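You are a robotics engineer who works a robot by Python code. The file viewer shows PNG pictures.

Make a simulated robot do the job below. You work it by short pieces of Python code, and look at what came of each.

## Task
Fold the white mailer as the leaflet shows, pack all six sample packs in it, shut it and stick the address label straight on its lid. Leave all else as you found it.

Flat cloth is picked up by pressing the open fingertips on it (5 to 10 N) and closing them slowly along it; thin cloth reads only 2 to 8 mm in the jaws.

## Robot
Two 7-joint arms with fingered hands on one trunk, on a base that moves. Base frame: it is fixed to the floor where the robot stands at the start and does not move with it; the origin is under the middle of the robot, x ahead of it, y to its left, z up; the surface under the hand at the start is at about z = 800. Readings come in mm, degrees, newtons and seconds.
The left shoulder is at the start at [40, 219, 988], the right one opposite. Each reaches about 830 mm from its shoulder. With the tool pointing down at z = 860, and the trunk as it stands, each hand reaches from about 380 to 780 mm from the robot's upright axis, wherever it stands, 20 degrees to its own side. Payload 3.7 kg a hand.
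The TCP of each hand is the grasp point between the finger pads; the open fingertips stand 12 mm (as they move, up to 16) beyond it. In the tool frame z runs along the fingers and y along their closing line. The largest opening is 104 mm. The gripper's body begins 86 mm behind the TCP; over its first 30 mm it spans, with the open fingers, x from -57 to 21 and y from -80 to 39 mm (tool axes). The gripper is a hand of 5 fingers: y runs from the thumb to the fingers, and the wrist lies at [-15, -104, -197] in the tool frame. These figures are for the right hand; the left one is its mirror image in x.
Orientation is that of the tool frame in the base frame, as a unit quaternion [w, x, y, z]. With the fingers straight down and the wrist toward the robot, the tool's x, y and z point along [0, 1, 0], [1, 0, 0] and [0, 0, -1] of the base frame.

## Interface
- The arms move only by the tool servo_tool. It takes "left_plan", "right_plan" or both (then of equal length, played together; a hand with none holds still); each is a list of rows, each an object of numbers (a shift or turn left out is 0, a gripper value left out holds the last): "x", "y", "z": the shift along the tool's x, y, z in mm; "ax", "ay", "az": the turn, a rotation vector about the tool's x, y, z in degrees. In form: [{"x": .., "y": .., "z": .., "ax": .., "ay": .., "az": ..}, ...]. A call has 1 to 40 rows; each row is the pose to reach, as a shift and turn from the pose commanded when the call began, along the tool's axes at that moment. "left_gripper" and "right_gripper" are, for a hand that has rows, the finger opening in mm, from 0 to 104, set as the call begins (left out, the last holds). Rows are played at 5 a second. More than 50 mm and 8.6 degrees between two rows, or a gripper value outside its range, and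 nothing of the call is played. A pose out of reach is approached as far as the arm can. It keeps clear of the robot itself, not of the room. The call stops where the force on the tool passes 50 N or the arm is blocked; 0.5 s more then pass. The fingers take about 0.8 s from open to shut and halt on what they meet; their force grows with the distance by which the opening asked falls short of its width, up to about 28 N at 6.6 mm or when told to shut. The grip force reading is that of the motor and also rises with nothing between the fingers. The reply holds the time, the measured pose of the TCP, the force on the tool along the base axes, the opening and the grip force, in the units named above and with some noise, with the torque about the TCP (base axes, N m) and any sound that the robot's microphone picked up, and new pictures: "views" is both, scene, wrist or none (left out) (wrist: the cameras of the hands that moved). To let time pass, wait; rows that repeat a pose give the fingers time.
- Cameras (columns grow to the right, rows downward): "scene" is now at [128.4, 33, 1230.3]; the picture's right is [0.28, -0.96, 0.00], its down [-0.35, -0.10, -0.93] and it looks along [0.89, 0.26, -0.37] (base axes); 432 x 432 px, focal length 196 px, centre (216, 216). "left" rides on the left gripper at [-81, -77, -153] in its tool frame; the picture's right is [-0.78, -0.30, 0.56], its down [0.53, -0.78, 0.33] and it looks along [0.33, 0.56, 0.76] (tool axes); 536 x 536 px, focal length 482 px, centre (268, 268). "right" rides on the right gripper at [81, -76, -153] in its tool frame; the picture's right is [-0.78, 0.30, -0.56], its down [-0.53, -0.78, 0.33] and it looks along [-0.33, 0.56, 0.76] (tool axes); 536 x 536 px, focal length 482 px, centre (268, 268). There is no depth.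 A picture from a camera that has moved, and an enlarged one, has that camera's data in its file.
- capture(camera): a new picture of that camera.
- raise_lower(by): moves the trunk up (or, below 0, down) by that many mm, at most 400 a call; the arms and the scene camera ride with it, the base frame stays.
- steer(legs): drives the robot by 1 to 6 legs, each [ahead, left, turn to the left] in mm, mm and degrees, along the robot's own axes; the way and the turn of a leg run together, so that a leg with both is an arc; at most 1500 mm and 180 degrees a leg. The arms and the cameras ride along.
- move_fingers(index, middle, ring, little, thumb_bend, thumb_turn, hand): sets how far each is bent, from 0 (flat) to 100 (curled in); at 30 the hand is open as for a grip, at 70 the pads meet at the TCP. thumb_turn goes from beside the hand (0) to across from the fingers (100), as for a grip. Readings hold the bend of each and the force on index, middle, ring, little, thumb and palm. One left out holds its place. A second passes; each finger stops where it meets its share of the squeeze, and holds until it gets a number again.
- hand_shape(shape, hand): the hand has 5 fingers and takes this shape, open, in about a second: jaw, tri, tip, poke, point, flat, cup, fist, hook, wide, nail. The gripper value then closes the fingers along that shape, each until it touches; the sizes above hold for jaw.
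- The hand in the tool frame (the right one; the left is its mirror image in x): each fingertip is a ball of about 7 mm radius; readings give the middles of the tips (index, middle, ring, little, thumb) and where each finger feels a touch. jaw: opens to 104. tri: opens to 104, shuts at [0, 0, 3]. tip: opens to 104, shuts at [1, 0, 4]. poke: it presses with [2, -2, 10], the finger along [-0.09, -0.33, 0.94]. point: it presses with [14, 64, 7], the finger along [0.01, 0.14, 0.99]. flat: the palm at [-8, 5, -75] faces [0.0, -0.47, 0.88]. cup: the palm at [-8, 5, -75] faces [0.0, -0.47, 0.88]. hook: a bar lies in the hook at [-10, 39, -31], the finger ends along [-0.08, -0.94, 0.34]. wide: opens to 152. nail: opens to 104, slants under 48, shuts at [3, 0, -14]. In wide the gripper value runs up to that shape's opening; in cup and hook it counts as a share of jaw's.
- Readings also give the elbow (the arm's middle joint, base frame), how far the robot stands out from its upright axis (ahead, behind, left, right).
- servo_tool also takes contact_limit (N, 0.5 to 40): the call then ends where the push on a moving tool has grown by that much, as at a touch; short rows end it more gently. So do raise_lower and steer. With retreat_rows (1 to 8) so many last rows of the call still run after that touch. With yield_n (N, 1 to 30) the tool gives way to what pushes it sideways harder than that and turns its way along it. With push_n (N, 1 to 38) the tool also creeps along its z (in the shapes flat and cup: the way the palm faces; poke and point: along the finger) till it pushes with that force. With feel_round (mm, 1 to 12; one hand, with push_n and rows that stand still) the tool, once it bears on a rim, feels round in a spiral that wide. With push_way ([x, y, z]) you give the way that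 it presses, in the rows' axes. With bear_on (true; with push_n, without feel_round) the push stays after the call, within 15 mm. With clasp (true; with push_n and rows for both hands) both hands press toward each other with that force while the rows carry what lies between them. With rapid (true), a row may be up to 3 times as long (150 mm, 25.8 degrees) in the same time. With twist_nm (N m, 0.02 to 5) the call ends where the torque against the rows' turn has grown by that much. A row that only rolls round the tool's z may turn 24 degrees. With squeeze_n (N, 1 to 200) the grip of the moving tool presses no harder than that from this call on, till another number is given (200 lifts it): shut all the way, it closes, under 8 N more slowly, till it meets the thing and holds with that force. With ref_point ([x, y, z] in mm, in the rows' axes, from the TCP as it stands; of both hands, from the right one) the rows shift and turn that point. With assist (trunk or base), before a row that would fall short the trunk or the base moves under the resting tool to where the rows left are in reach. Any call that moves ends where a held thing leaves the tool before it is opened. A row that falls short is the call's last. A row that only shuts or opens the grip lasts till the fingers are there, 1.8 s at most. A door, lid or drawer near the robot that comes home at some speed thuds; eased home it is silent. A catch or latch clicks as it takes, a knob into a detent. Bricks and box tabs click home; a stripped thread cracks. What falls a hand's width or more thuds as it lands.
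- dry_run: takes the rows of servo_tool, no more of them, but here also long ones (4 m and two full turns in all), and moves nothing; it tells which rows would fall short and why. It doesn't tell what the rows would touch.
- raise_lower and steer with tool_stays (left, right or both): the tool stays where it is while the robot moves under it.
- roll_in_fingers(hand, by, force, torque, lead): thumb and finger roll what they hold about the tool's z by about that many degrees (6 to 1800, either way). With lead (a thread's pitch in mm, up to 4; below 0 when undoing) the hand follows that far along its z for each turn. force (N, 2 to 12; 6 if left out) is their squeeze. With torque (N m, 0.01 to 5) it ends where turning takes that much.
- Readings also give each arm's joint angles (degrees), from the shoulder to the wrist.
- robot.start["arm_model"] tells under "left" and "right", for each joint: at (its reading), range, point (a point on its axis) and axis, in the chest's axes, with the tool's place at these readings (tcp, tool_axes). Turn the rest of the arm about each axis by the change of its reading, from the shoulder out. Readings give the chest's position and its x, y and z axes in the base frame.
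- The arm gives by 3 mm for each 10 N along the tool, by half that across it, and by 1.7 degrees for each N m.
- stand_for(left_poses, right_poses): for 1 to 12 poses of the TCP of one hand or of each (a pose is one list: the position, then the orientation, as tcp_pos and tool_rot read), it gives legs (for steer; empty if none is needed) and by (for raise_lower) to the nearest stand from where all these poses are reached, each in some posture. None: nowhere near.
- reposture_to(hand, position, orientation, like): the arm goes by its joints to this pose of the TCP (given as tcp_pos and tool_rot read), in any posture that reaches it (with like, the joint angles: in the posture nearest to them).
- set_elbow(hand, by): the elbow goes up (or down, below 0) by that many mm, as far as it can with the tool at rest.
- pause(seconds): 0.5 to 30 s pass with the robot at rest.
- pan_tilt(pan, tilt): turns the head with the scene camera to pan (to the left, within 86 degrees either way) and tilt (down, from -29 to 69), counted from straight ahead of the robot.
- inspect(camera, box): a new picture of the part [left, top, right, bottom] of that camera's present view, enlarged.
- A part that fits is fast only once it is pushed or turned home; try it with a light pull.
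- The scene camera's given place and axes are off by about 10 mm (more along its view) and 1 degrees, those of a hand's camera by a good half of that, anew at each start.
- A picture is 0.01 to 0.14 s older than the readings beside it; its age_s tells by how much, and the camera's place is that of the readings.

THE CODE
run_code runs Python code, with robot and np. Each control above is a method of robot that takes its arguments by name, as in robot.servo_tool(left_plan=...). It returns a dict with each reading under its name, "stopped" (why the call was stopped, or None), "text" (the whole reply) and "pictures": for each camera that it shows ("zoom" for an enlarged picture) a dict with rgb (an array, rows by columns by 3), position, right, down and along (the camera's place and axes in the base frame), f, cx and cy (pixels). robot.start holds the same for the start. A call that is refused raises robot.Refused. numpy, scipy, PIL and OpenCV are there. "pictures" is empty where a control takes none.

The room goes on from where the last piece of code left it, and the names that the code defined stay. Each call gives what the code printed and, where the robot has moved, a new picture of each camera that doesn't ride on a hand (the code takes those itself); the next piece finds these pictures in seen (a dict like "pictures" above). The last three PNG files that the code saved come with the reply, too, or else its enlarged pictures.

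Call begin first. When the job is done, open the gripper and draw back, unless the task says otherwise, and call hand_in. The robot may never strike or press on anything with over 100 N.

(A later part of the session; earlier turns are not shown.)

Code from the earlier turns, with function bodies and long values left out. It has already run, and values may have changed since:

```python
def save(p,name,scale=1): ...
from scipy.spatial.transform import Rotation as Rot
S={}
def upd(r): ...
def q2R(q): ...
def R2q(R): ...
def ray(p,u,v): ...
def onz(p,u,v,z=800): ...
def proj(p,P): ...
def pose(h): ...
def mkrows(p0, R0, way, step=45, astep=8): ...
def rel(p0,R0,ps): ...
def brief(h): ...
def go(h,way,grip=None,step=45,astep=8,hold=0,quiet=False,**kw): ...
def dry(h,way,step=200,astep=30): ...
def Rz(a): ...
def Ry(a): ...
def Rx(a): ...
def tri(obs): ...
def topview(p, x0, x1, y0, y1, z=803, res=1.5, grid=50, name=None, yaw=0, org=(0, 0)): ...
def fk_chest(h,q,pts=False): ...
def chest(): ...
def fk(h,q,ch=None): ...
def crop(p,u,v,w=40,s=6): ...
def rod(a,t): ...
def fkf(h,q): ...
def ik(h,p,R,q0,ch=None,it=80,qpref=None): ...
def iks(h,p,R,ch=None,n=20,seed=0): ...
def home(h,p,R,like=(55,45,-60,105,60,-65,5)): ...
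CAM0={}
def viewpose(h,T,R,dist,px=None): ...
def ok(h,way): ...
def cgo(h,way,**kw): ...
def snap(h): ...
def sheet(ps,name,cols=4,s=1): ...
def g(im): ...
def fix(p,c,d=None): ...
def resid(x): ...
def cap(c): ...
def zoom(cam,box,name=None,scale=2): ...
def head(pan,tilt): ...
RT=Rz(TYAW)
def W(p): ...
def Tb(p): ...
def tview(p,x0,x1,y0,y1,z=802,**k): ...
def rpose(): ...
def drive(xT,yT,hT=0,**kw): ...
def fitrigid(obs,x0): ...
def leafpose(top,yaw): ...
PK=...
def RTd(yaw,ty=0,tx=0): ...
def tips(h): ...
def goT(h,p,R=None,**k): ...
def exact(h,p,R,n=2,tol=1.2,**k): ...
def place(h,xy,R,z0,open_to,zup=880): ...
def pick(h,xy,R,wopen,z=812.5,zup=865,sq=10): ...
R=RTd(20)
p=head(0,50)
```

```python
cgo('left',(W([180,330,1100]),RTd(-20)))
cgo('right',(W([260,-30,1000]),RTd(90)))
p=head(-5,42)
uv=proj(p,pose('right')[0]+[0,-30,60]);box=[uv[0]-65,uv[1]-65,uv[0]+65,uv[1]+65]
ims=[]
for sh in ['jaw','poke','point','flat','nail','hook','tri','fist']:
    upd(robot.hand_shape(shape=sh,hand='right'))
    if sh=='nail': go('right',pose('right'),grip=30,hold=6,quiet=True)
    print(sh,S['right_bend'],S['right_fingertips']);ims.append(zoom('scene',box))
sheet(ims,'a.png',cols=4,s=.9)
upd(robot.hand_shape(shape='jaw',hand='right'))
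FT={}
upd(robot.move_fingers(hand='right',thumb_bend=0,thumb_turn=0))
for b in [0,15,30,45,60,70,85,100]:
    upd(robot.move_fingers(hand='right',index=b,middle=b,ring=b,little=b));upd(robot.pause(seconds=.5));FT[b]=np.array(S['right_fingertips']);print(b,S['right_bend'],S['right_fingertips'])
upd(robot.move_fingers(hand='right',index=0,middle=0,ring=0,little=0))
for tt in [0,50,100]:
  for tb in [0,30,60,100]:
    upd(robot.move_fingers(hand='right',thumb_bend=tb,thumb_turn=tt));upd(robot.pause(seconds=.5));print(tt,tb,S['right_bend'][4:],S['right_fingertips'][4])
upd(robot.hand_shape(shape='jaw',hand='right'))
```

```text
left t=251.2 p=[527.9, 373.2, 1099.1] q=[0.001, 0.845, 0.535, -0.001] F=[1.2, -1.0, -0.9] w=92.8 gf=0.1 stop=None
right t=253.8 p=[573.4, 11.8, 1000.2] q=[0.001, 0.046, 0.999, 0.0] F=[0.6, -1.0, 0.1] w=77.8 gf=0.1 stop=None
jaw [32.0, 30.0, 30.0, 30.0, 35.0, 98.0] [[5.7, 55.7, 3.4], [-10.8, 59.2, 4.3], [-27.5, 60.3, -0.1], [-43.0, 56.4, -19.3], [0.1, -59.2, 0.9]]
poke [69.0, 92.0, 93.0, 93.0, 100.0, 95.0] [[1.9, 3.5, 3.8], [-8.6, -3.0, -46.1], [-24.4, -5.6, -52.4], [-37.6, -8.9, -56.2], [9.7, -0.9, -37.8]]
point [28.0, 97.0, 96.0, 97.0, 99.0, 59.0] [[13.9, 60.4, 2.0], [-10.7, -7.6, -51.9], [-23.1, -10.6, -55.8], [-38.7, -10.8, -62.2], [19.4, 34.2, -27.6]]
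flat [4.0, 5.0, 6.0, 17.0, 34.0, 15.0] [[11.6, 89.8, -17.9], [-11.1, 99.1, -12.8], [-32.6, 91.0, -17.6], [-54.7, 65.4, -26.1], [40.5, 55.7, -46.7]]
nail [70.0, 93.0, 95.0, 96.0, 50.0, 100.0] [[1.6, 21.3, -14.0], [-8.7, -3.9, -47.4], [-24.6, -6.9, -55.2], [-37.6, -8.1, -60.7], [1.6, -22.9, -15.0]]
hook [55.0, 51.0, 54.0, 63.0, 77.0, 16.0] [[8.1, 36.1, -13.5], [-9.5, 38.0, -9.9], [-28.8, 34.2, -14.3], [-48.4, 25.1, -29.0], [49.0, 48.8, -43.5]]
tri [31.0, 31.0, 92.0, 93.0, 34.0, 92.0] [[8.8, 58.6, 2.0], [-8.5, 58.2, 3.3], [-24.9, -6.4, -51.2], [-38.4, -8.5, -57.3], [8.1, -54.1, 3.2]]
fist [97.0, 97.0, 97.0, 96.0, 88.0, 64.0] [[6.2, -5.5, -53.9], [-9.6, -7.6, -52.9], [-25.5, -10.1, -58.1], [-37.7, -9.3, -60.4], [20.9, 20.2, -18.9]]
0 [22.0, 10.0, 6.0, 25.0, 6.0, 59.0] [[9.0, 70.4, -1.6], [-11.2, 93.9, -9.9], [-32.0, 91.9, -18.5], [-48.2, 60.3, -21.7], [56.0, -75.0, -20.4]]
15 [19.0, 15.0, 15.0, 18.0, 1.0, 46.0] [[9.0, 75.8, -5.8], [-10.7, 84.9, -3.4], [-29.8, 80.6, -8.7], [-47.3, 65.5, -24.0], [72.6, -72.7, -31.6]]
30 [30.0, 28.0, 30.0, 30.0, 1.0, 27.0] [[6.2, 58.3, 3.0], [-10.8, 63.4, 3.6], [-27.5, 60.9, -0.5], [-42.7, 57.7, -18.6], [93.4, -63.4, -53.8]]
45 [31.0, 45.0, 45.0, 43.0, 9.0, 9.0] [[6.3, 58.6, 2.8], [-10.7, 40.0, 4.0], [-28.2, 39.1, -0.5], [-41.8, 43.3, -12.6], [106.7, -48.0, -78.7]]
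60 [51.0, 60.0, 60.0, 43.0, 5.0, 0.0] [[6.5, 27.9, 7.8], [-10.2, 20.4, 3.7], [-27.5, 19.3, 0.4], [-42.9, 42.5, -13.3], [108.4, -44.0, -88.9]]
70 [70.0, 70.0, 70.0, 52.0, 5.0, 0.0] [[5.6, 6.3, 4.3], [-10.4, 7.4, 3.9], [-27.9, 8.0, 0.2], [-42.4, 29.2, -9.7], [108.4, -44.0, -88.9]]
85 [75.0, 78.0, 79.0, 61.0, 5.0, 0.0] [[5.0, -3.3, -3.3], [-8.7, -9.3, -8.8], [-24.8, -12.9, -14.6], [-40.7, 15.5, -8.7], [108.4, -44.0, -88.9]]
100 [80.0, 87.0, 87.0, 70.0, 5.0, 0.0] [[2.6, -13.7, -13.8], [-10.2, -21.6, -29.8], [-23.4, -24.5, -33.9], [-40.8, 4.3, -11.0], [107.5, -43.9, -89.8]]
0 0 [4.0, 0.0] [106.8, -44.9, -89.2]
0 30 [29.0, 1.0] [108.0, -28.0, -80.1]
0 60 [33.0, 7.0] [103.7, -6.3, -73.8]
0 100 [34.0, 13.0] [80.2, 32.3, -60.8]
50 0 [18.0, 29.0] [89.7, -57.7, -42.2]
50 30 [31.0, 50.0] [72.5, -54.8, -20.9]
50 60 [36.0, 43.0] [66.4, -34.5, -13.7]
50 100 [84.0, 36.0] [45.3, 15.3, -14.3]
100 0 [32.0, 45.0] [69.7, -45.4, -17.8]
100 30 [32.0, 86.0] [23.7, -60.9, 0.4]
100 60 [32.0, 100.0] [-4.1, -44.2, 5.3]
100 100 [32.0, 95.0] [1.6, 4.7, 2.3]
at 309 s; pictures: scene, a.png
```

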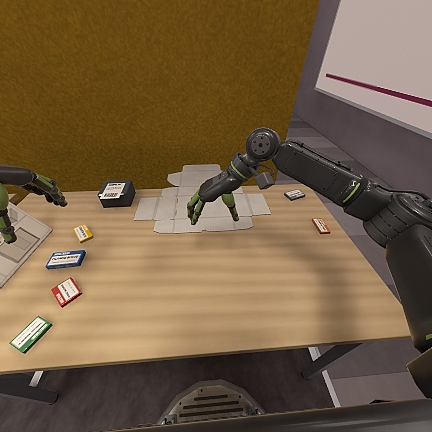

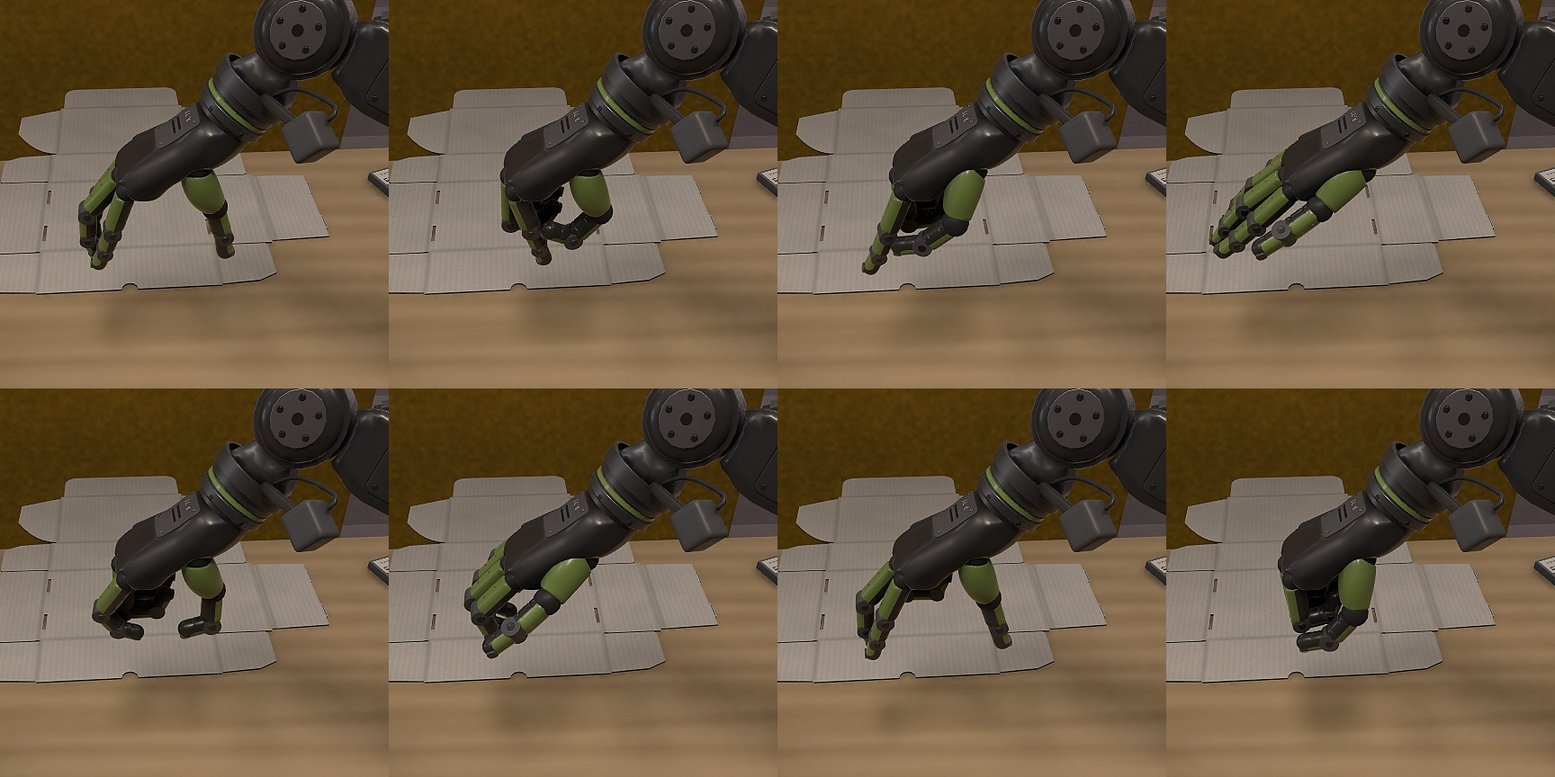

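```python
def go2(wl,wr,gl=None,gr=None,step=45,astep=8,hold=0,quiet=False,check=True,**kw):
    if isinstance(wl,tuple): wl=[wl]
    if isinstance(wr,tuple): wr=[wr]
    st={h:pose(h) for h in('left','right')};L=[];Rr=[];a,b=st['left'],st['right']
    for u,v in zip(wl,wr):
        n=max(len(mkrows(*a,[u],step,astep)),len(mkrows(*b,[v],step,astep)))
        for (p0,R0),(p1,R1),out in((a,u[:2],L),(b,v[:2],Rr)):
            rv=Rot.from_matrix(R0.T@R1).as_rotvec()
            out+=[(p0+(np.array(p1,float)-p0)*i/n,R0@Rot.from_rotvec(rv*i/n).as_matrix()) for i in range(1,n+1)]
        a,b=L[-1],Rr[-1]
    L+=[L[-1]]*hold;Rr+=[Rr[-1]]*hold
    if check:
        k=max(1,len(L)//12);idx=sorted(set(list(range(k-1,len(L),k))+[len(L)-1]))
        t=robot.dry_run(left_plan=rel(*st['left'],[L[i] for i in idx]),right_plan=rel(*st['right'],[Rr[i] for i in idx]))['text']
        if 'every row is in reach' not in t: raise RuntimeError(t[:700])
    a,b=st['left'],st['right']
    while L:
        cl,L,cr,Rr=L[:40],L[40:],Rr[:40],Rr[40:]
        k=dict(left_plan=rel(*a,cl),right_plan=rel(*b,cr))
        if gl is not None:k['left_gripper']=gl
        if gr is not None:k['right_gripper']=gr
        r=upd(robot.servo_tool(**k,**kw))
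        if r['stopped']:break
        a,b=cl[-1],cr[-1]
    if not quiet: print(bT('left'));print(bT('right'))
    return r
def bT(h):
    return f"{h} t={S['time_s']} T={Tb(pose(h)[0])} F_T={RT.T@np.array(S[h+'_ft_force'])} w={S[h+'_width']} ff={S[h+'_finger forces']} stop={(S['stopped'] or '')[:90]}"
brief=bT
def wait(t=.6): return upd(robot.pause(seconds=t))
def tipat(h,P,R,f=0,tool=None):
    t=np.array(S[h+'_fingertips'][f] if tool is None else tool,float);return (W(P)-R@t,R)
go2(pose('left'),pose('right'),gl=80,gr=80,squeeze_n=200,quiet=True)
for h in('left','right'): upd(robot.hand_shape(shape='poke',hand=h))
wait(1);print(S['left_fingertips'],S['right_fingertips'])
RLf,RRt=RTd(-20,-25),RTd(20,-25)
go2((W([300,150,950]),RLf),(W([300,-150,950]),RRt))
go2(tipat('left',[505,90,825],RLf),tipat('right',[505,-90,825],RRt))
print(tips('left')[0],tips('right')[0])
p=head(0,45);zoom('scene',[130,130,300,300],'a.png')
```

```text
[[-1.7, -1.8, 3.0], [8.7, -2.9, -46.9], [24.6, -6.6, -54.7], [36.9, -9.3, -61.2], [-6.5, -3.1, -41.0]] [[3.4, -1.2, 2.5], [-9.0, -4.8, -47.6], [-25.0, -7.1, -55.8], [-37.4, -9.1, -61.8], [5.2, -3.8, -40.5]]
left t=318.5 T=[298.9 152.5 948.9] F_T=[ 0.5  0.  -0.1] w=0.0 ff=[0.1, 0.0, 0.1, 0.1, 0.1, 0.1] stop=
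right t=318.5 T=[ 299.4 -151.   949.3] F_T=[-0.1 -0.7 -0.3] w=0.1 ff=[0.0, 0.0, 0.0, 0.0, 0.1, 0.0] stop=
left t=320.1 T=[508.6  87.7 827.1] F_T=[-0.3 -0.7 -0.1] w=0.0 ff=[0.0, 0.1, 0.0, 0.0, 0.0, 0.1] stop=
right t=320.1 T=[507.9 -94.6 829.3] F_T=[-0.7  0.2 -0.9] w=0.1 ff=[0.0, 0.0, 0.0, 0.0, 0.0, 0.0] stop=
[507.7  86.2 823.6] [507.5 -91.4 826.4]
at 321 s; pictures: scene, a.png
```

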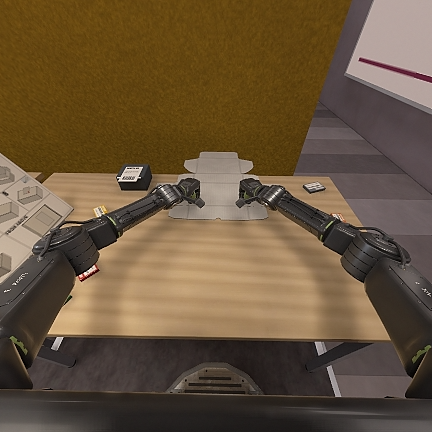

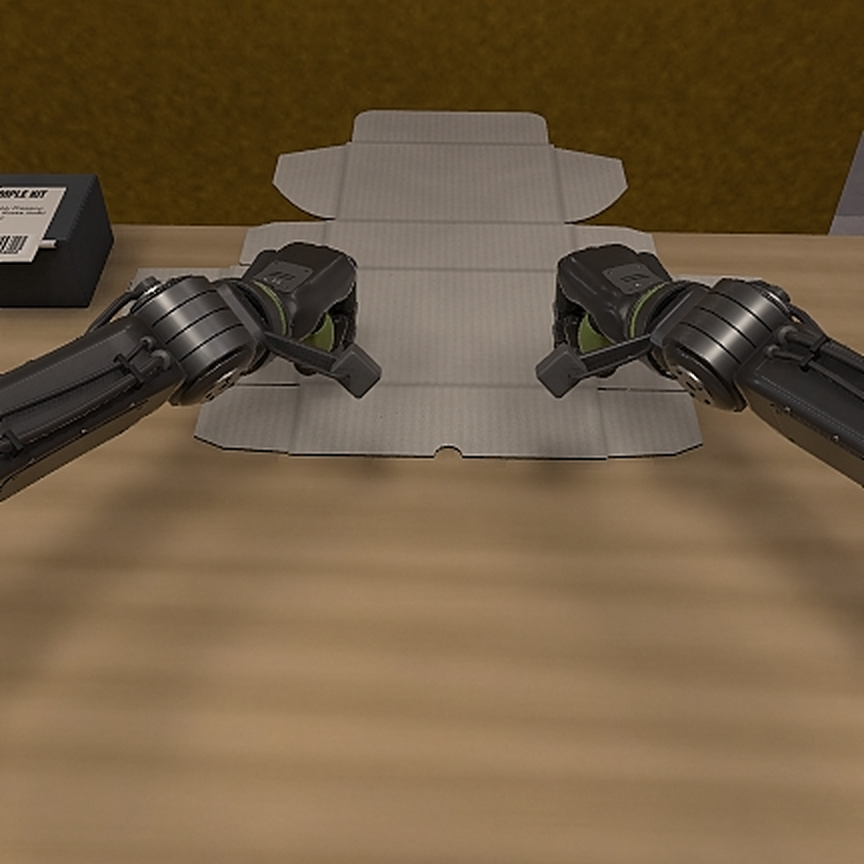

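```python
go2(tipat('left',[505,90,813],RLf),tipat('right',[505,-90,813],RRt),step=4,quiet=True)
for h,y,R in(('left',90,RLf),('right',-90,RRt)):
    go(h,tipat(h,[505,y,805],R),step=1,contact_limit=2);print(tips(h)[0])
down=RLf.T@np.array([0,0,-1.]);print(down,RRt.T@np.array([0,0,-1.]))
d=RT@np.array([-100,-5,0])
(pl,_),(pr,_)=pose('left'),pose('right')
go2([(pl,RLf),(pl,RLf),(pl,RLf),(pl+d,RLf)],[(pr,RRt),(pr,RRt),(pr,RRt),(pr+d,RRt)],step=6,push_n=4,push_way=[0,float(down[1]),float(down[2])])
print(tips('left')[0],tips('right')[0])
zoom('scene',[130,130,300,300],'a.png')
```

```text
left t=325.4 T=[505.6  92.2 811.9] F_T=[-0.5  0.4  1.5] w=0.0 ff=[1.4, 0.0, 0.0, 0.0, 0.1, 0.1] stop=stopped in row 9 (left hand): the force on the tool changed by as much as was asked; the c
[505.3  89.  809.8]
right t=327.4 T=[504.7 -93.1 811.9] F_T=[0.6 0.2 0.9] w=0.1 ff=[1.2, 0.0, 0.1, 0.1, 0.0, 0.1] stop=stopped in row 8 (right hand): the force on the tool changed by as much as was asked; the 
[503.7 -89.6 808.9]
[ 0.  -0.4  0.9] [ 0.  -0.4  0.9]
left t=331.9 T=[406.1  87.5 809.8] F_T=[ 2.1 -0.2  4.1] w=0.0 ff=[3.8, 0.0, 0.0, 0.0, 0.0, 0.0] stop=
right t=331.9 T=[404.7 -96.9 811. ] F_T=[1.2 0.6 3.8] w=0.1 ff=[4.2, 0.0, 0.0, 0.0, 0.0, 0.1] stop=
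[409.3  83.4 808.3] [402.2 -93.8 808.5]
at 332 s; pictures: scene, a.png
```

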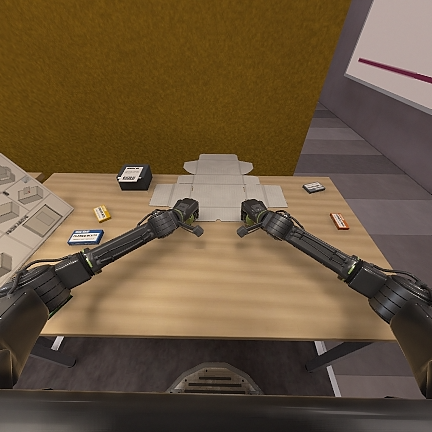

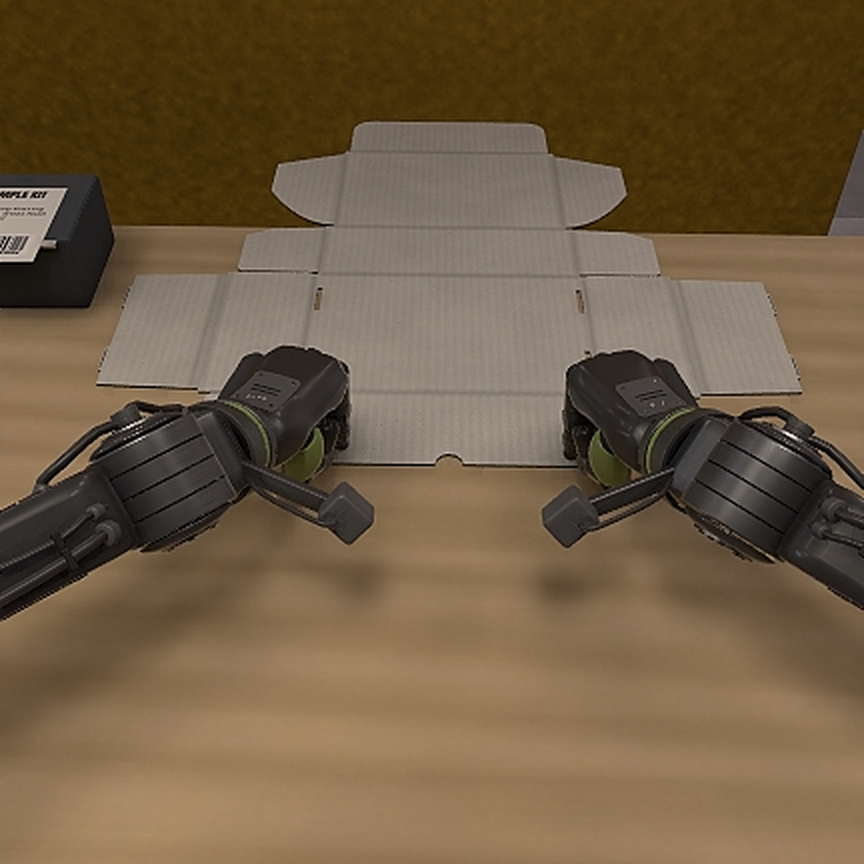

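```python
go2((W([380,200,900]),RLf),(W([380,-200,900]),RRt),quiet=True)
z=zoom('scene',[140,140,296,296]);tview(z,350,1000,-320,320,res=1.6,name='a.png')
zoom('scene',[165,150,215,200],'b.png')
```

```text
at 334 s; pictures: scene, a.png, b.png
```

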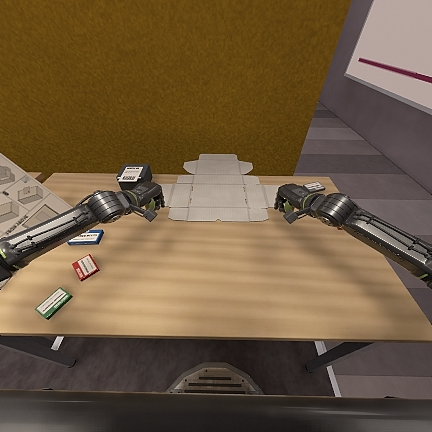

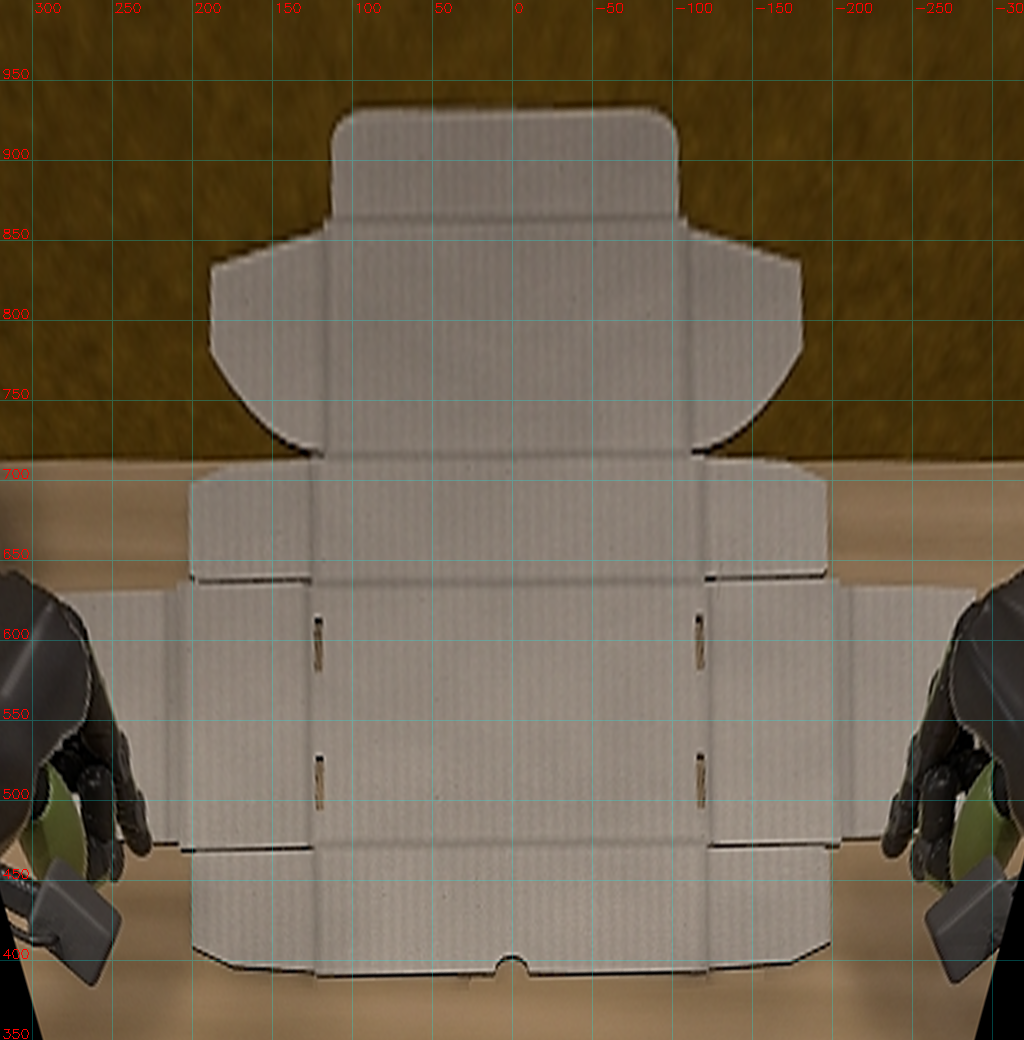

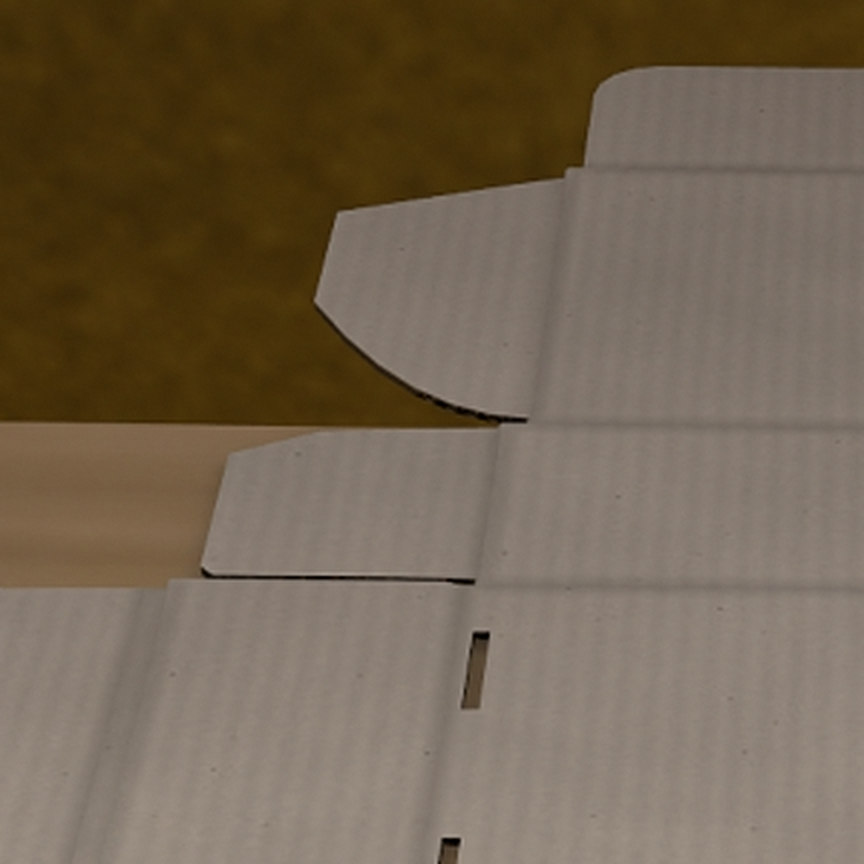

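```python
for h in('left','right'): upd(robot.hand_shape(shape='flat',hand=h))
wait(1);print(S['left_fingertips'],S['right_fingertips'])
RLf,RRt=RTd(-20,5),RTd(20,5)
go2(tipat('left',[540,90,840],RLf,1),tipat('right',[540,-90,840],RRt,1),quiet=True)
go2(tipat('left',[540,90,815],RLf,1),tipat('right',[540,-90,815],RRt,1),step=6,quiet=True)
for h,y,R in(('left',90,RLf),('right',-90,RRt)):
    go(h,tipat(h,[540,y,803],R,1),step=1,contact_limit=2);print(tips(h)[1])
down=RLf.T@np.array([0,0,-1.]);PW=[0,float(down[1]),float(down[2])]
(pl,_),(pr,_)=pose('left'),pose('right')
go2([(pl,RLf)]*5+[(pl+RT@[-8,0,0],RLf)],[(pr,RRt)]*5+[(pr+RT@[-25,0,0],RRt)],step=3,push_n=8,push_way=PW,hold=2)
print(tips('left')[:3],tips('right')[:3])
z=zoom('scene',[140,140,296,296]);tview(z,350,1000,-320,320,res=1.3,name='a.png')
```

```text
[[-10.3, 92.4, -21.1], [10.6, 106.2, -18.5], [33.6, 98.0, -23.6], [55.1, 74.9, -36.6], [-40.2, 56.9, -47.5]] [[12.0, 94.1, -20.9], [-11.5, 105.8, -18.7], [-33.1, 97.8, -24.0], [-54.5, 73.2, -33.0], [40.6, 55.4, -47.5]]
left t=343.4 T=[435.7 116.5 796.8] F_T=[1.8 0.7 1.5] w=0.0 ff=[0.4, 1.4, 0.0, 0.1, 0.0, 0.0] stop=stopped in row 13 (left hand): the force on the tool changed by as much as was asked; the 
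[541.6  90.6 807.9]
right t=346.0 T=[ 433.6 -115.6  798.2] F_T=[-0.8 -0.2  1.3] w=0.1 ff=[0.1, 1.0, 0.1, 0.1, 0.1, 0.0] stop=stopped in row 11 (right hand): the force on the tool changed by as much as was asked; the
[538.8 -89.8 809.9]
left t=349.7 T=[430.7 115.3 792.9] F_T=[ 2.7 -0.7  8.1] w=0.0 ff=[0.0, 8.0, 0.0, 0.1, 0.1, 0.0] stop=
right t=349.7 T=[ 412.1 -114.9  792.1] F_T=[5.1 0.7 9.3] w=0.1 ff=[0.0, 9.1, 0.1, 0.0, 0.0, 0.1] stop=
[[517.3  71.5 810. ]
 [535.3  87.8 806.6]
 [535.5 113.1 810.5]] [[ 499.1  -71.   811.4]
 [ 517.2  -88.9  806.8]
 [ 516.4 -112.4  811.1]]
at 350 s; pictures: scene, a.png
```

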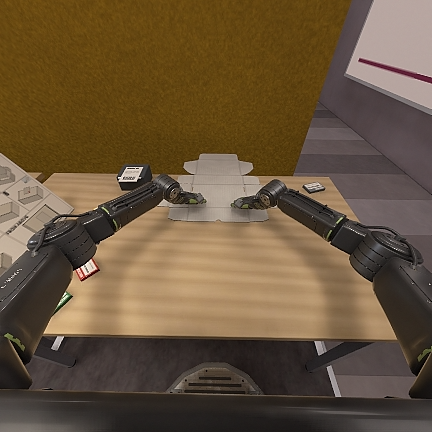

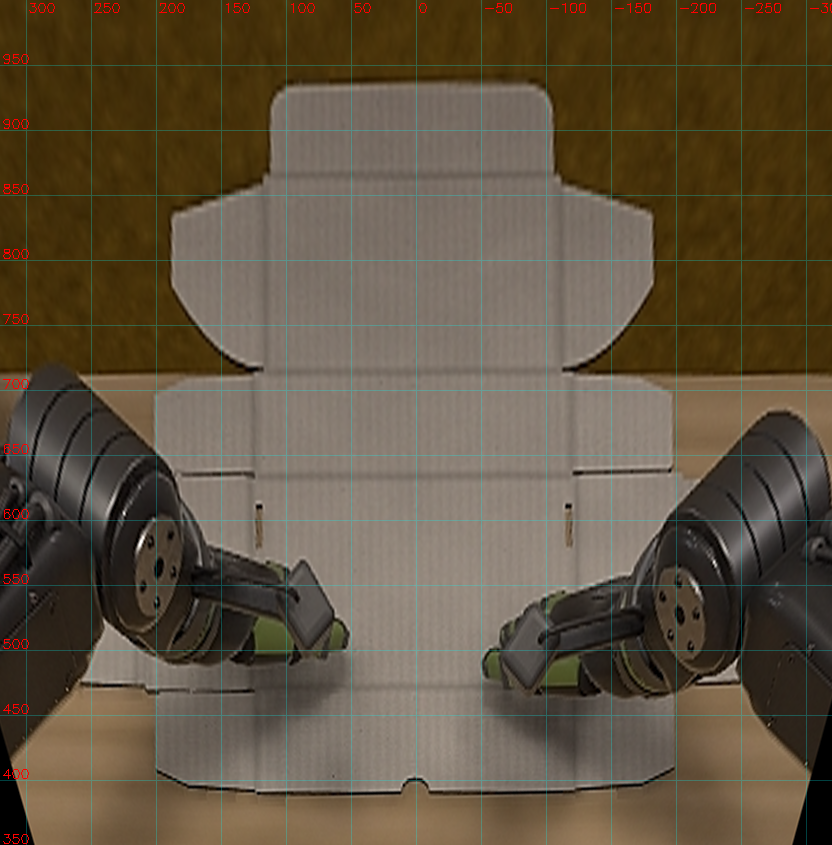

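```python
(pl,_),(pr,_)=pose('left'),pose('right')
go2([(pl,RLf)]*2+[(pl+RT@[17,0,0],RLf)],[(pr,RRt)]*2+[(pr+RT@[17,0,0],RRt)],step=3,push_n=8,push_way=PW,hold=2)
z=zoom('scene',[140,140,296,296]);tview(z,350,1000,-320,320,res=1.3,name='a.png')
(pl,_),(pr,_)=pose('left'),pose('right')
go2([(pl,RLf)]*2+[(pl+RT@[-60,0,0],RLf)],[(pr,RRt)]*2+[(pr+RT@[-60,0,0],RRt)],step=31,push_n=8,push_way=PW,hold=2)
z=zoom('scene',[140,140,296,296]);tview(z,300,950,-320,320,res=1.3,name='b.png')
```

```text
left t=352.2 T=[446.9 116.5 798.5] F_T=[-2.9  0.4  6.5] w=0.0 ff=[0.0, 7.1, 0.0, 0.0, 0.0, 0.0] stop=
right t=352.2 T=[ 428.6 -114.4  800. ] F_T=[-3.   0.4  8.3] w=0.1 ff=[0.0, 9.4, 0.0, 0.0, 0.0, 0.0] stop=
left t=353.9 T=[385.2 115.4 796.2] F_T=[2.3 0.  5.3] w=0.0 ff=[0.0, 5.6, 0.0, 0.0, 0.0, 0.1] stop=
right t=353.9 T=[ 367.9 -115.7  796.7] F_T=[-0.9 -1.2  6.5] w=0.1 ff=[0.0, 6.6, 0.0, 0.1, 0.0, 0.0] stop=
at 354 s; pictures: scene, a.png, b.png
```

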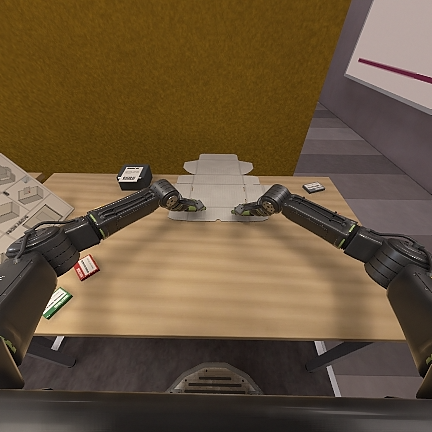

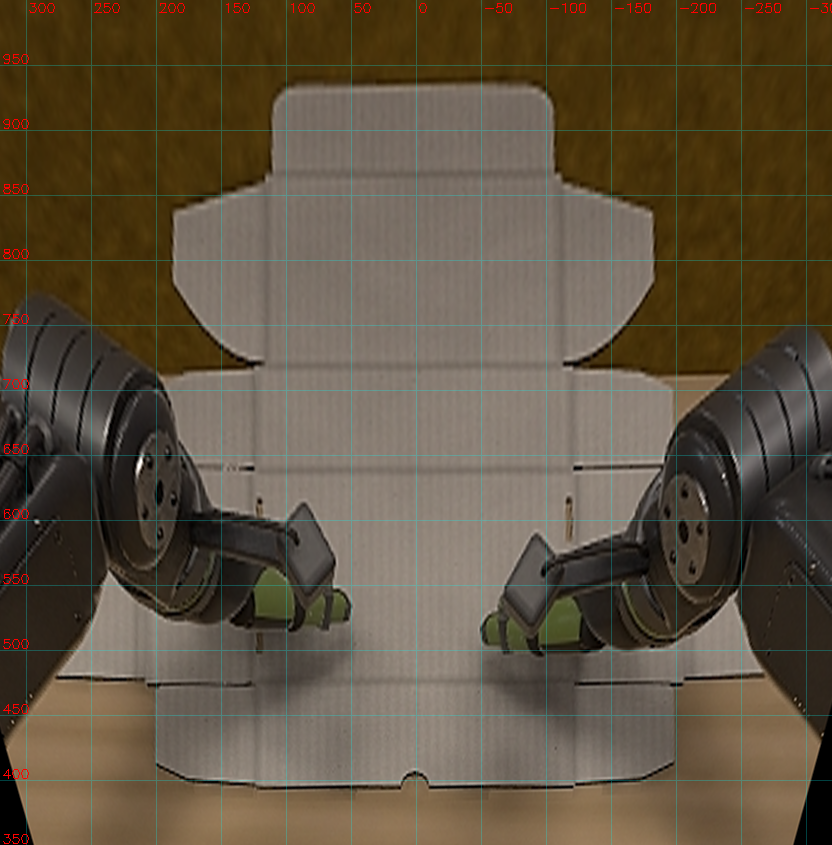

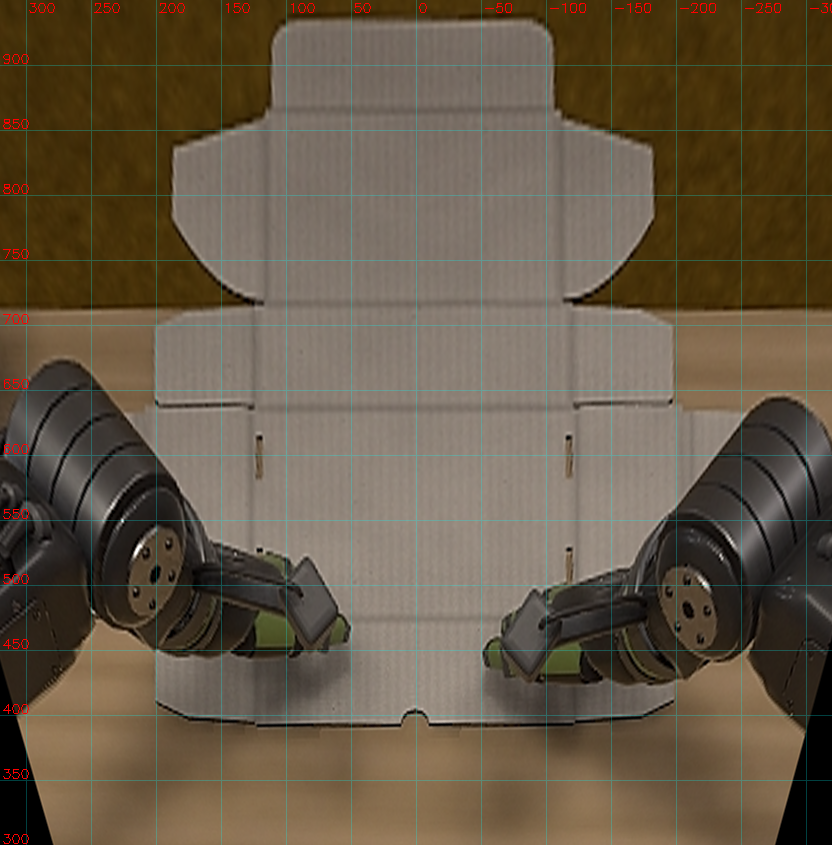

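```python
(pl,_),(pr,_)=pose('left'),pose('right')
go2((pl+[0,0,60],RLf),(pr+[0,0,60],RRt),step=20,quiet=True)
go2((W([250,150,900]),RTd(-45)),(W([330,-30,900]),RTd(0)),quiet=True)
upd(robot.hand_shape(shape='nail',hand='right'));upd(robot.hand_shape(shape='fist',hand='left'))
go('right',pose('right'),grip=46,hold=8);wait(1);print(S['right_fingertips'],S['right_bend'])
pr,Rr=pose('right');tgt=pr+Rr@np.array([0,0,-18])
Rv=RTd(-100,-30,0)
for Rv,d in[(RTd(-80,-25,25),330),(RTd(-70,-25,0),330)]:
    pv=viewpose('left',tgt,Rv,d,px=(350,200));print(Tb(pv),Tb(pv+Rv@CAM0['left'][0]),Tb(pv+Rv@np.array([15,-104,-197])),ok('left',(pv,Rv)))
p=cap('right');save(p,'a.png',1.5)
```

```text
right t=362.2 T=[331.3 -28.4 901.3] F_T=[ 0.3 -0.2 -0.8] w=45.5 ff=[0.0, 0.1, 0.1, 0.1, 0.0, 0.0] stop=
[[1.2, 30.4, -12.8], [-9.1, -4.5, -47.6], [-25.4, -7.4, -55.3], [-37.4, -8.4, -61.1], [1.0, -29.9, -14.3]] [60.0, 93.0, 95.0, 96.0, 40.0, 100.0]
[322.8 130.4 979. ] [ 182.5  241.4 1042.1] [ 249.3  297.7 1107.3] True
[317.4 134.3 965.8] [ 195.5  232.2 1073.2] [ 270.8  306.2 1100.4] True
at 363 s; pictures: scene, a.png
```

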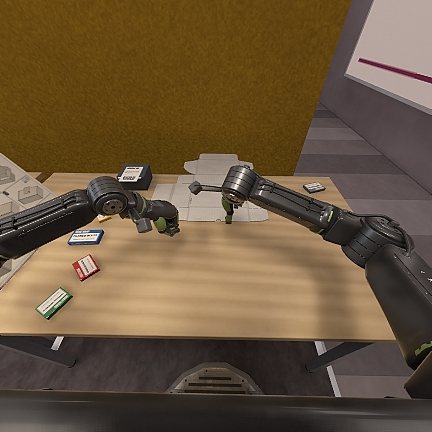

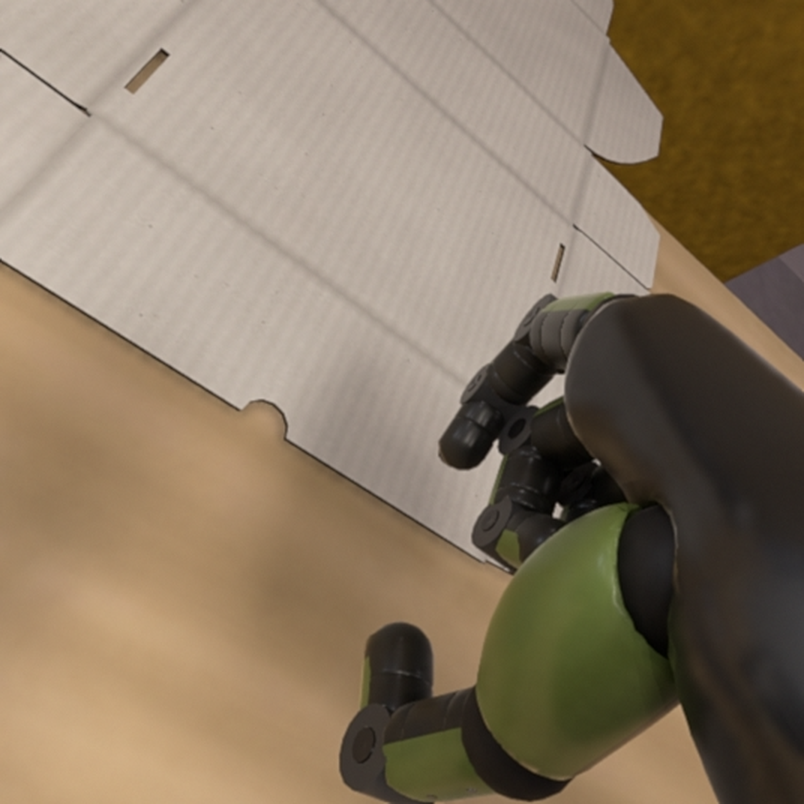

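```python
def press(h,xy,R,f=0,n=8,z0=816,bear=True,tool=None):
    go(h,tipat(h,[xy[0],xy[1],z0],R,f,tool),step=10,quiet=True)
    go(h,tipat(h,[xy[0],xy[1],z0-14],R,f,tool),step=1.2,contact_limit=2,quiet=True)
    dn=R.T@np.array([0,0,-1.])
    go(h,pose(h),hold=6,push_n=n,push_way=[float(x) for x in dn],bear_on=bear)
upd(robot.hand_shape(shape='poke',hand='left'));wait(.5)
RN=RTd(0,-6)
cgo('right',tipat('right',[368,-85,830],RN,4),quiet=True)
RLf=RTd(-25,-20)
cgo('left',tipat('left',[505,90,850],RLf),quiet=True)
press('left',[505,90],RLf)
go('right',tipat('right',[368,-85,815],RN,4),step=5,quiet=True)
go('right',tipat('right',[368,-85,800],RN,4),step=1,contact_limit=2)
print(tips('right')[[0,4]])
save(cap('right'),'a.png',1.5);save(cap('left'),'b.png',1.5)
```

```text
left t=374.8 T=[505.   92.9 811.6] F_T=[-2.8  2.   7.9] w=0.0 ff=[9.1, 0.0, 0.0, 0.0, 0.0, 0.0] stop=
right t=378.7 T=[398.  -85.9 795.6] F_T=[ 0.2 -0.1  0.5] w=47.7 ff=[0.0, 0.0, 0.0, 0.1, 0.5, 0.0] stop=stopped in row 10 (right hand): the force on the tool changed by as much as was asked; the
[[427.  -84.8 811.4]
 [365.9 -85.2 806.5]]
at 379 s; pictures: scene, a.png, b.png
```

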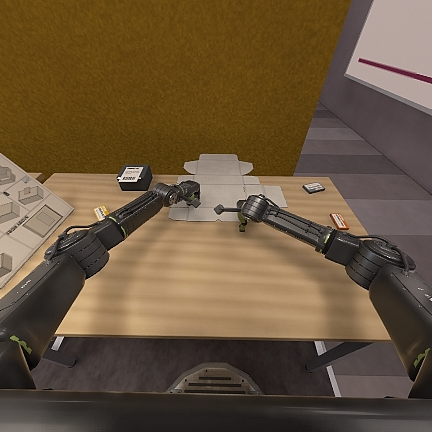

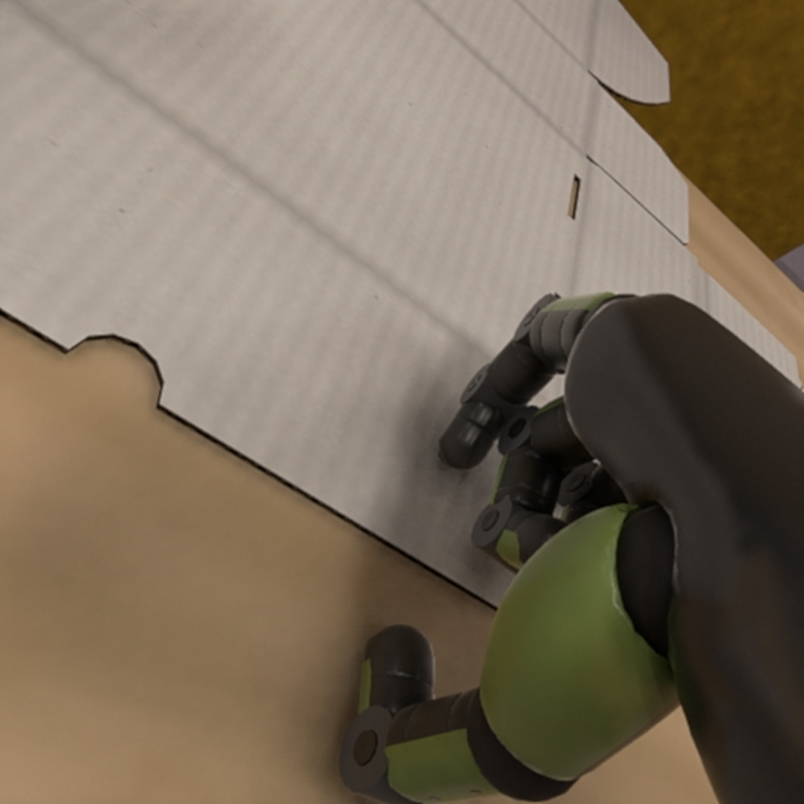

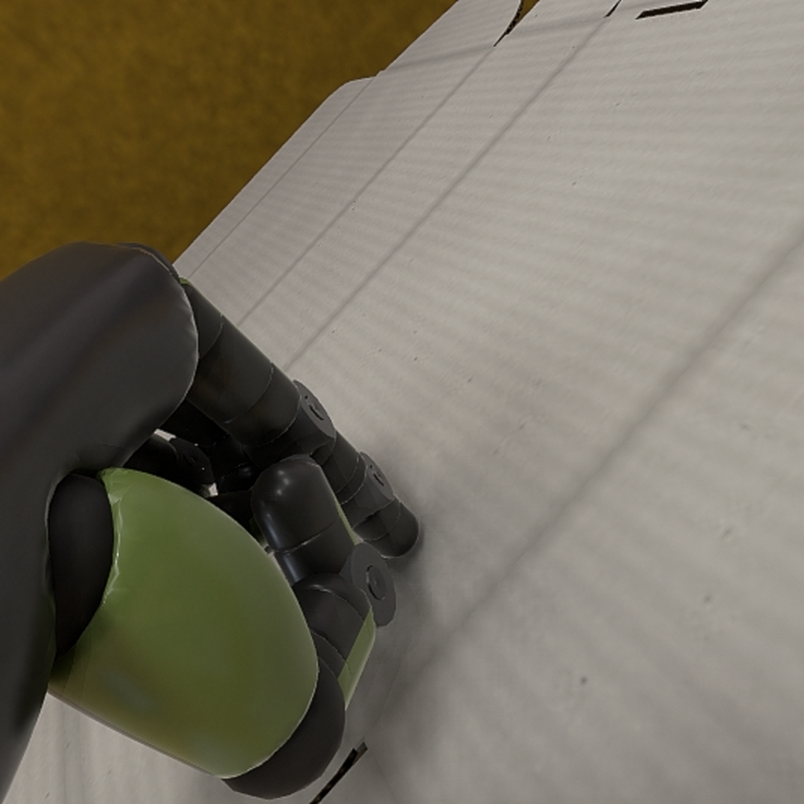

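```python
p,R=pose('right');go('right',(p+[0,0,4],R),quiet=True)
upd(robot.move_fingers(hand='right',index=95));wait(1);print(tips('right')[[0,4]])
go('right',tipat('right',[380,-85,811],RN,4),quiet=True)
go('right',tipat('right',[380,-85,800],RN,4),step=1,contact_limit=2)
PWN=[float(x) for x in RN.T@np.array([0,0,-1.])]
for i in range(5):
    p,R=pose('right');go('right',[(p,RN),(p+RT@[3,0,0],RN)],step=1.5,hold=3,push_n=2,push_way=PWN);print(tips('right')[4],S['left_ft_force'])
    if (RT.T@np.array(S['right_ft_force']))[0]<-4: break
p=cap('right');save(p,'a.png',1.5)
uv=proj(p,W(tips('right')[4]));zoom('right',[uv[0]-80,uv[1]-80,uv[0]+80,uv[1]+80],'b.png',1.5)
```

```text
[[382.5 -81.5 847.7]
 [367.7 -85.4 810.1]]
right t=385.2 T=[411.2 -85.7 796.3] F_T=[-0.4  0.1  0.8] w=25.2 ff=[0.1, 0.0, 0.1, 0.0, 0.3, 0.0] stop=stopped in row 7 (right hand): the force on the tool changed by as much as was asked; the 
right t=387.1 T=[413.  -85.5 796.6] F_T=[-1.4 -0.5  3. ] w=25.2 ff=[0.0, 0.0, 0.0, 0.0, 2.5, 0.0] stop=
[380.8 -84.8 807.6] [0.1, 1.4, 8.8]
right t=389.0 T=[416.2 -85.3 795.7] F_T=[ 0.  -0.1  2.6] w=25.0 ff=[0.1, 0.0, 0.0, 0.0, 2.4, 0.0] stop=
[384.  -84.7 806.5] [3.3, -0.6, 8.5]
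right t=390.8 T=[419.9 -85.  795.8] F_T=[-0.1  0.8  1.9] w=25.2 ff=[0.1, 0.1, 0.0, 0.0, 1.9, 0.0] stop=
[387.7 -84.3 806.6] [-0.6, -0.5, 8.6]
right t=392.6 T=[423.5 -85.2 796.3] F_T=[-2.  -1.1  2.2] w=25.6 ff=[0.0, 0.0, 0.1, 0.1, 3.4, 0.0] stop=
[390.1 -84.3 807.4] [-0.1, -1.2, 8.0]
right t=394.4 T=[426.9 -86.6 797.1] F_T=[-1.7 -0.2  2.6] w=25.6 ff=[0.1, 0.1, 0.1, 0.0, 3.1, 0.0] stop=
[393.4 -86.  808. ] [1.4, -0.7, 7.9]
at 394 s; pictures: scene, a.png, b.png
```

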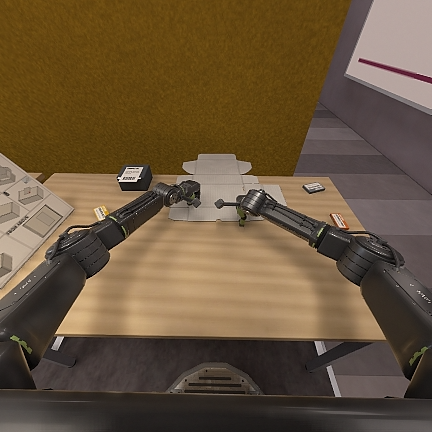

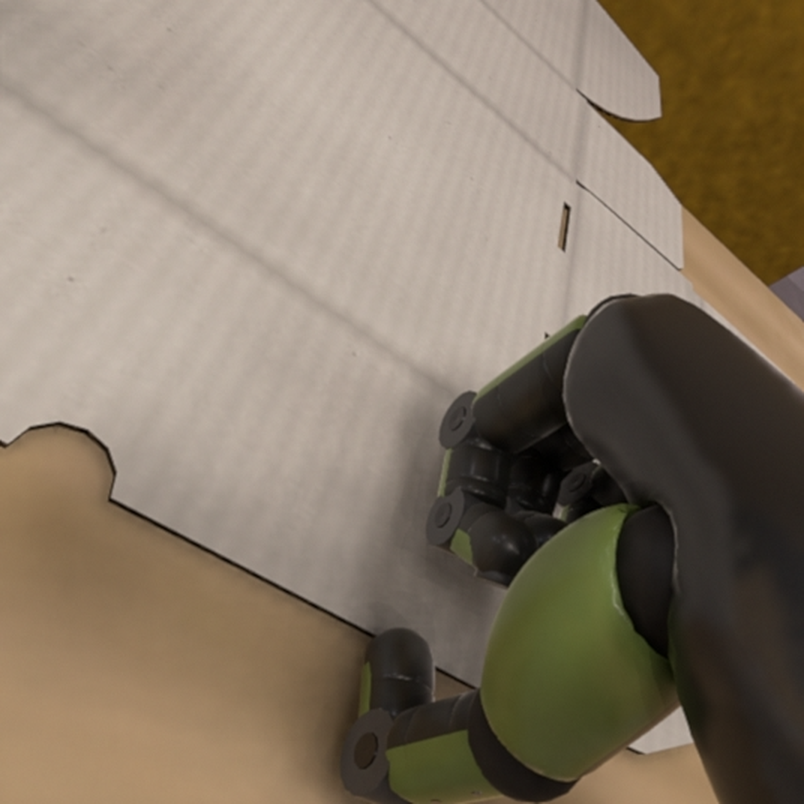

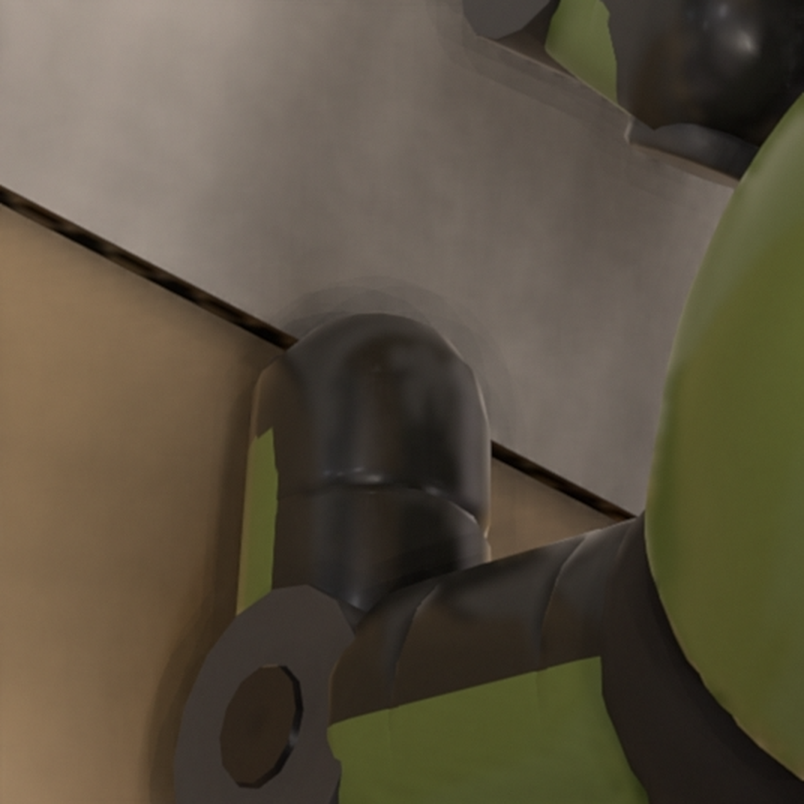

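```python
p,R=pose('right');go('right',[(p+RT@[-10,0,3],R),(p+RT@[-30,0,70],R)],step=15,quiet=True)
p,R=pose('left');go('left',(p+[0,0,70],R),step=15,quiet=True)
upd(robot.hand_shape(shape='poke',hand='right'))
go2((W([350,260,950]),RTd(0,-20)),(W([350,-260,950]),RTd(0,-20)),quiet=True)
t0=S['time_s'];drive(-180,0);print(S['time_s']-t0)
p=head(0,45);z=zoom('scene',[120,130,312,322]);tview(z,350,1000,-360,360,res=1.4,name='a.png')
for zt in (1140,1050,1000):
  ch=(np.array(S['chest position'])*[1,1,0]+[0,0,zt],chest()[1])
  for ty in(-25,-35):
    print(zt,ty,ik('right',*tipat('right',[655,-250,807],RTd(0,ty)),S['right_joint angles'],ch))
```

```text
robot T [-180.    -2.5] -0.3 None [610.0, 354.0, 551.0, 558.0]
1.599999999999966
1140 -25 (array([  73. ,    8.8, -106.5,   11.2,   90.4,   -7.3,   16. ]), np.float64(39.75964123983783), 9.182037272542413, array([ 453.8, -204.9, 1042. ]))
1140 -35 (array([ 66.9,   6.5, -57.5,   7.5,  60.8,   1.5,  -3.2]), np.float64(29.204357934245476), 5.529682598595642, array([ 449.7, -194.2, 1025.4]))
1050 -25 (array([ 79.3,   9.5, -91.9,  12.2,  84.2, -17.4,   8. ]), np.float64(23.784088498694288), 10.242694264214329, array([ 463. , -208.9,  990.3]))
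1050 -35 (array([ 74.7,   8.6, -65.9,  11.1,  55.9,  -7.2,  10.2]), np.float64(0.33498479563567735), 9.096520772523213, array([ 460.1, -205.7,  974.2]))
1000 -25 (array([ 83.9,  10. , -87.7,  13.3,  80.6, -22.8,   7.6]), np.float64(14.34108066001862), 11.28521821856665, array([ 466.3, -212.4,  967. ]))
1000 -35 (array([ 75.5,  15.7, -62.6,  27.7,  35. , -18.1,  29.5]), np.float64(3.0793120891284497e-13), 25.69995198305997, array([ 451.6, -244.2,  930.7]))
at 404 s; pictures: scene, a.png
```

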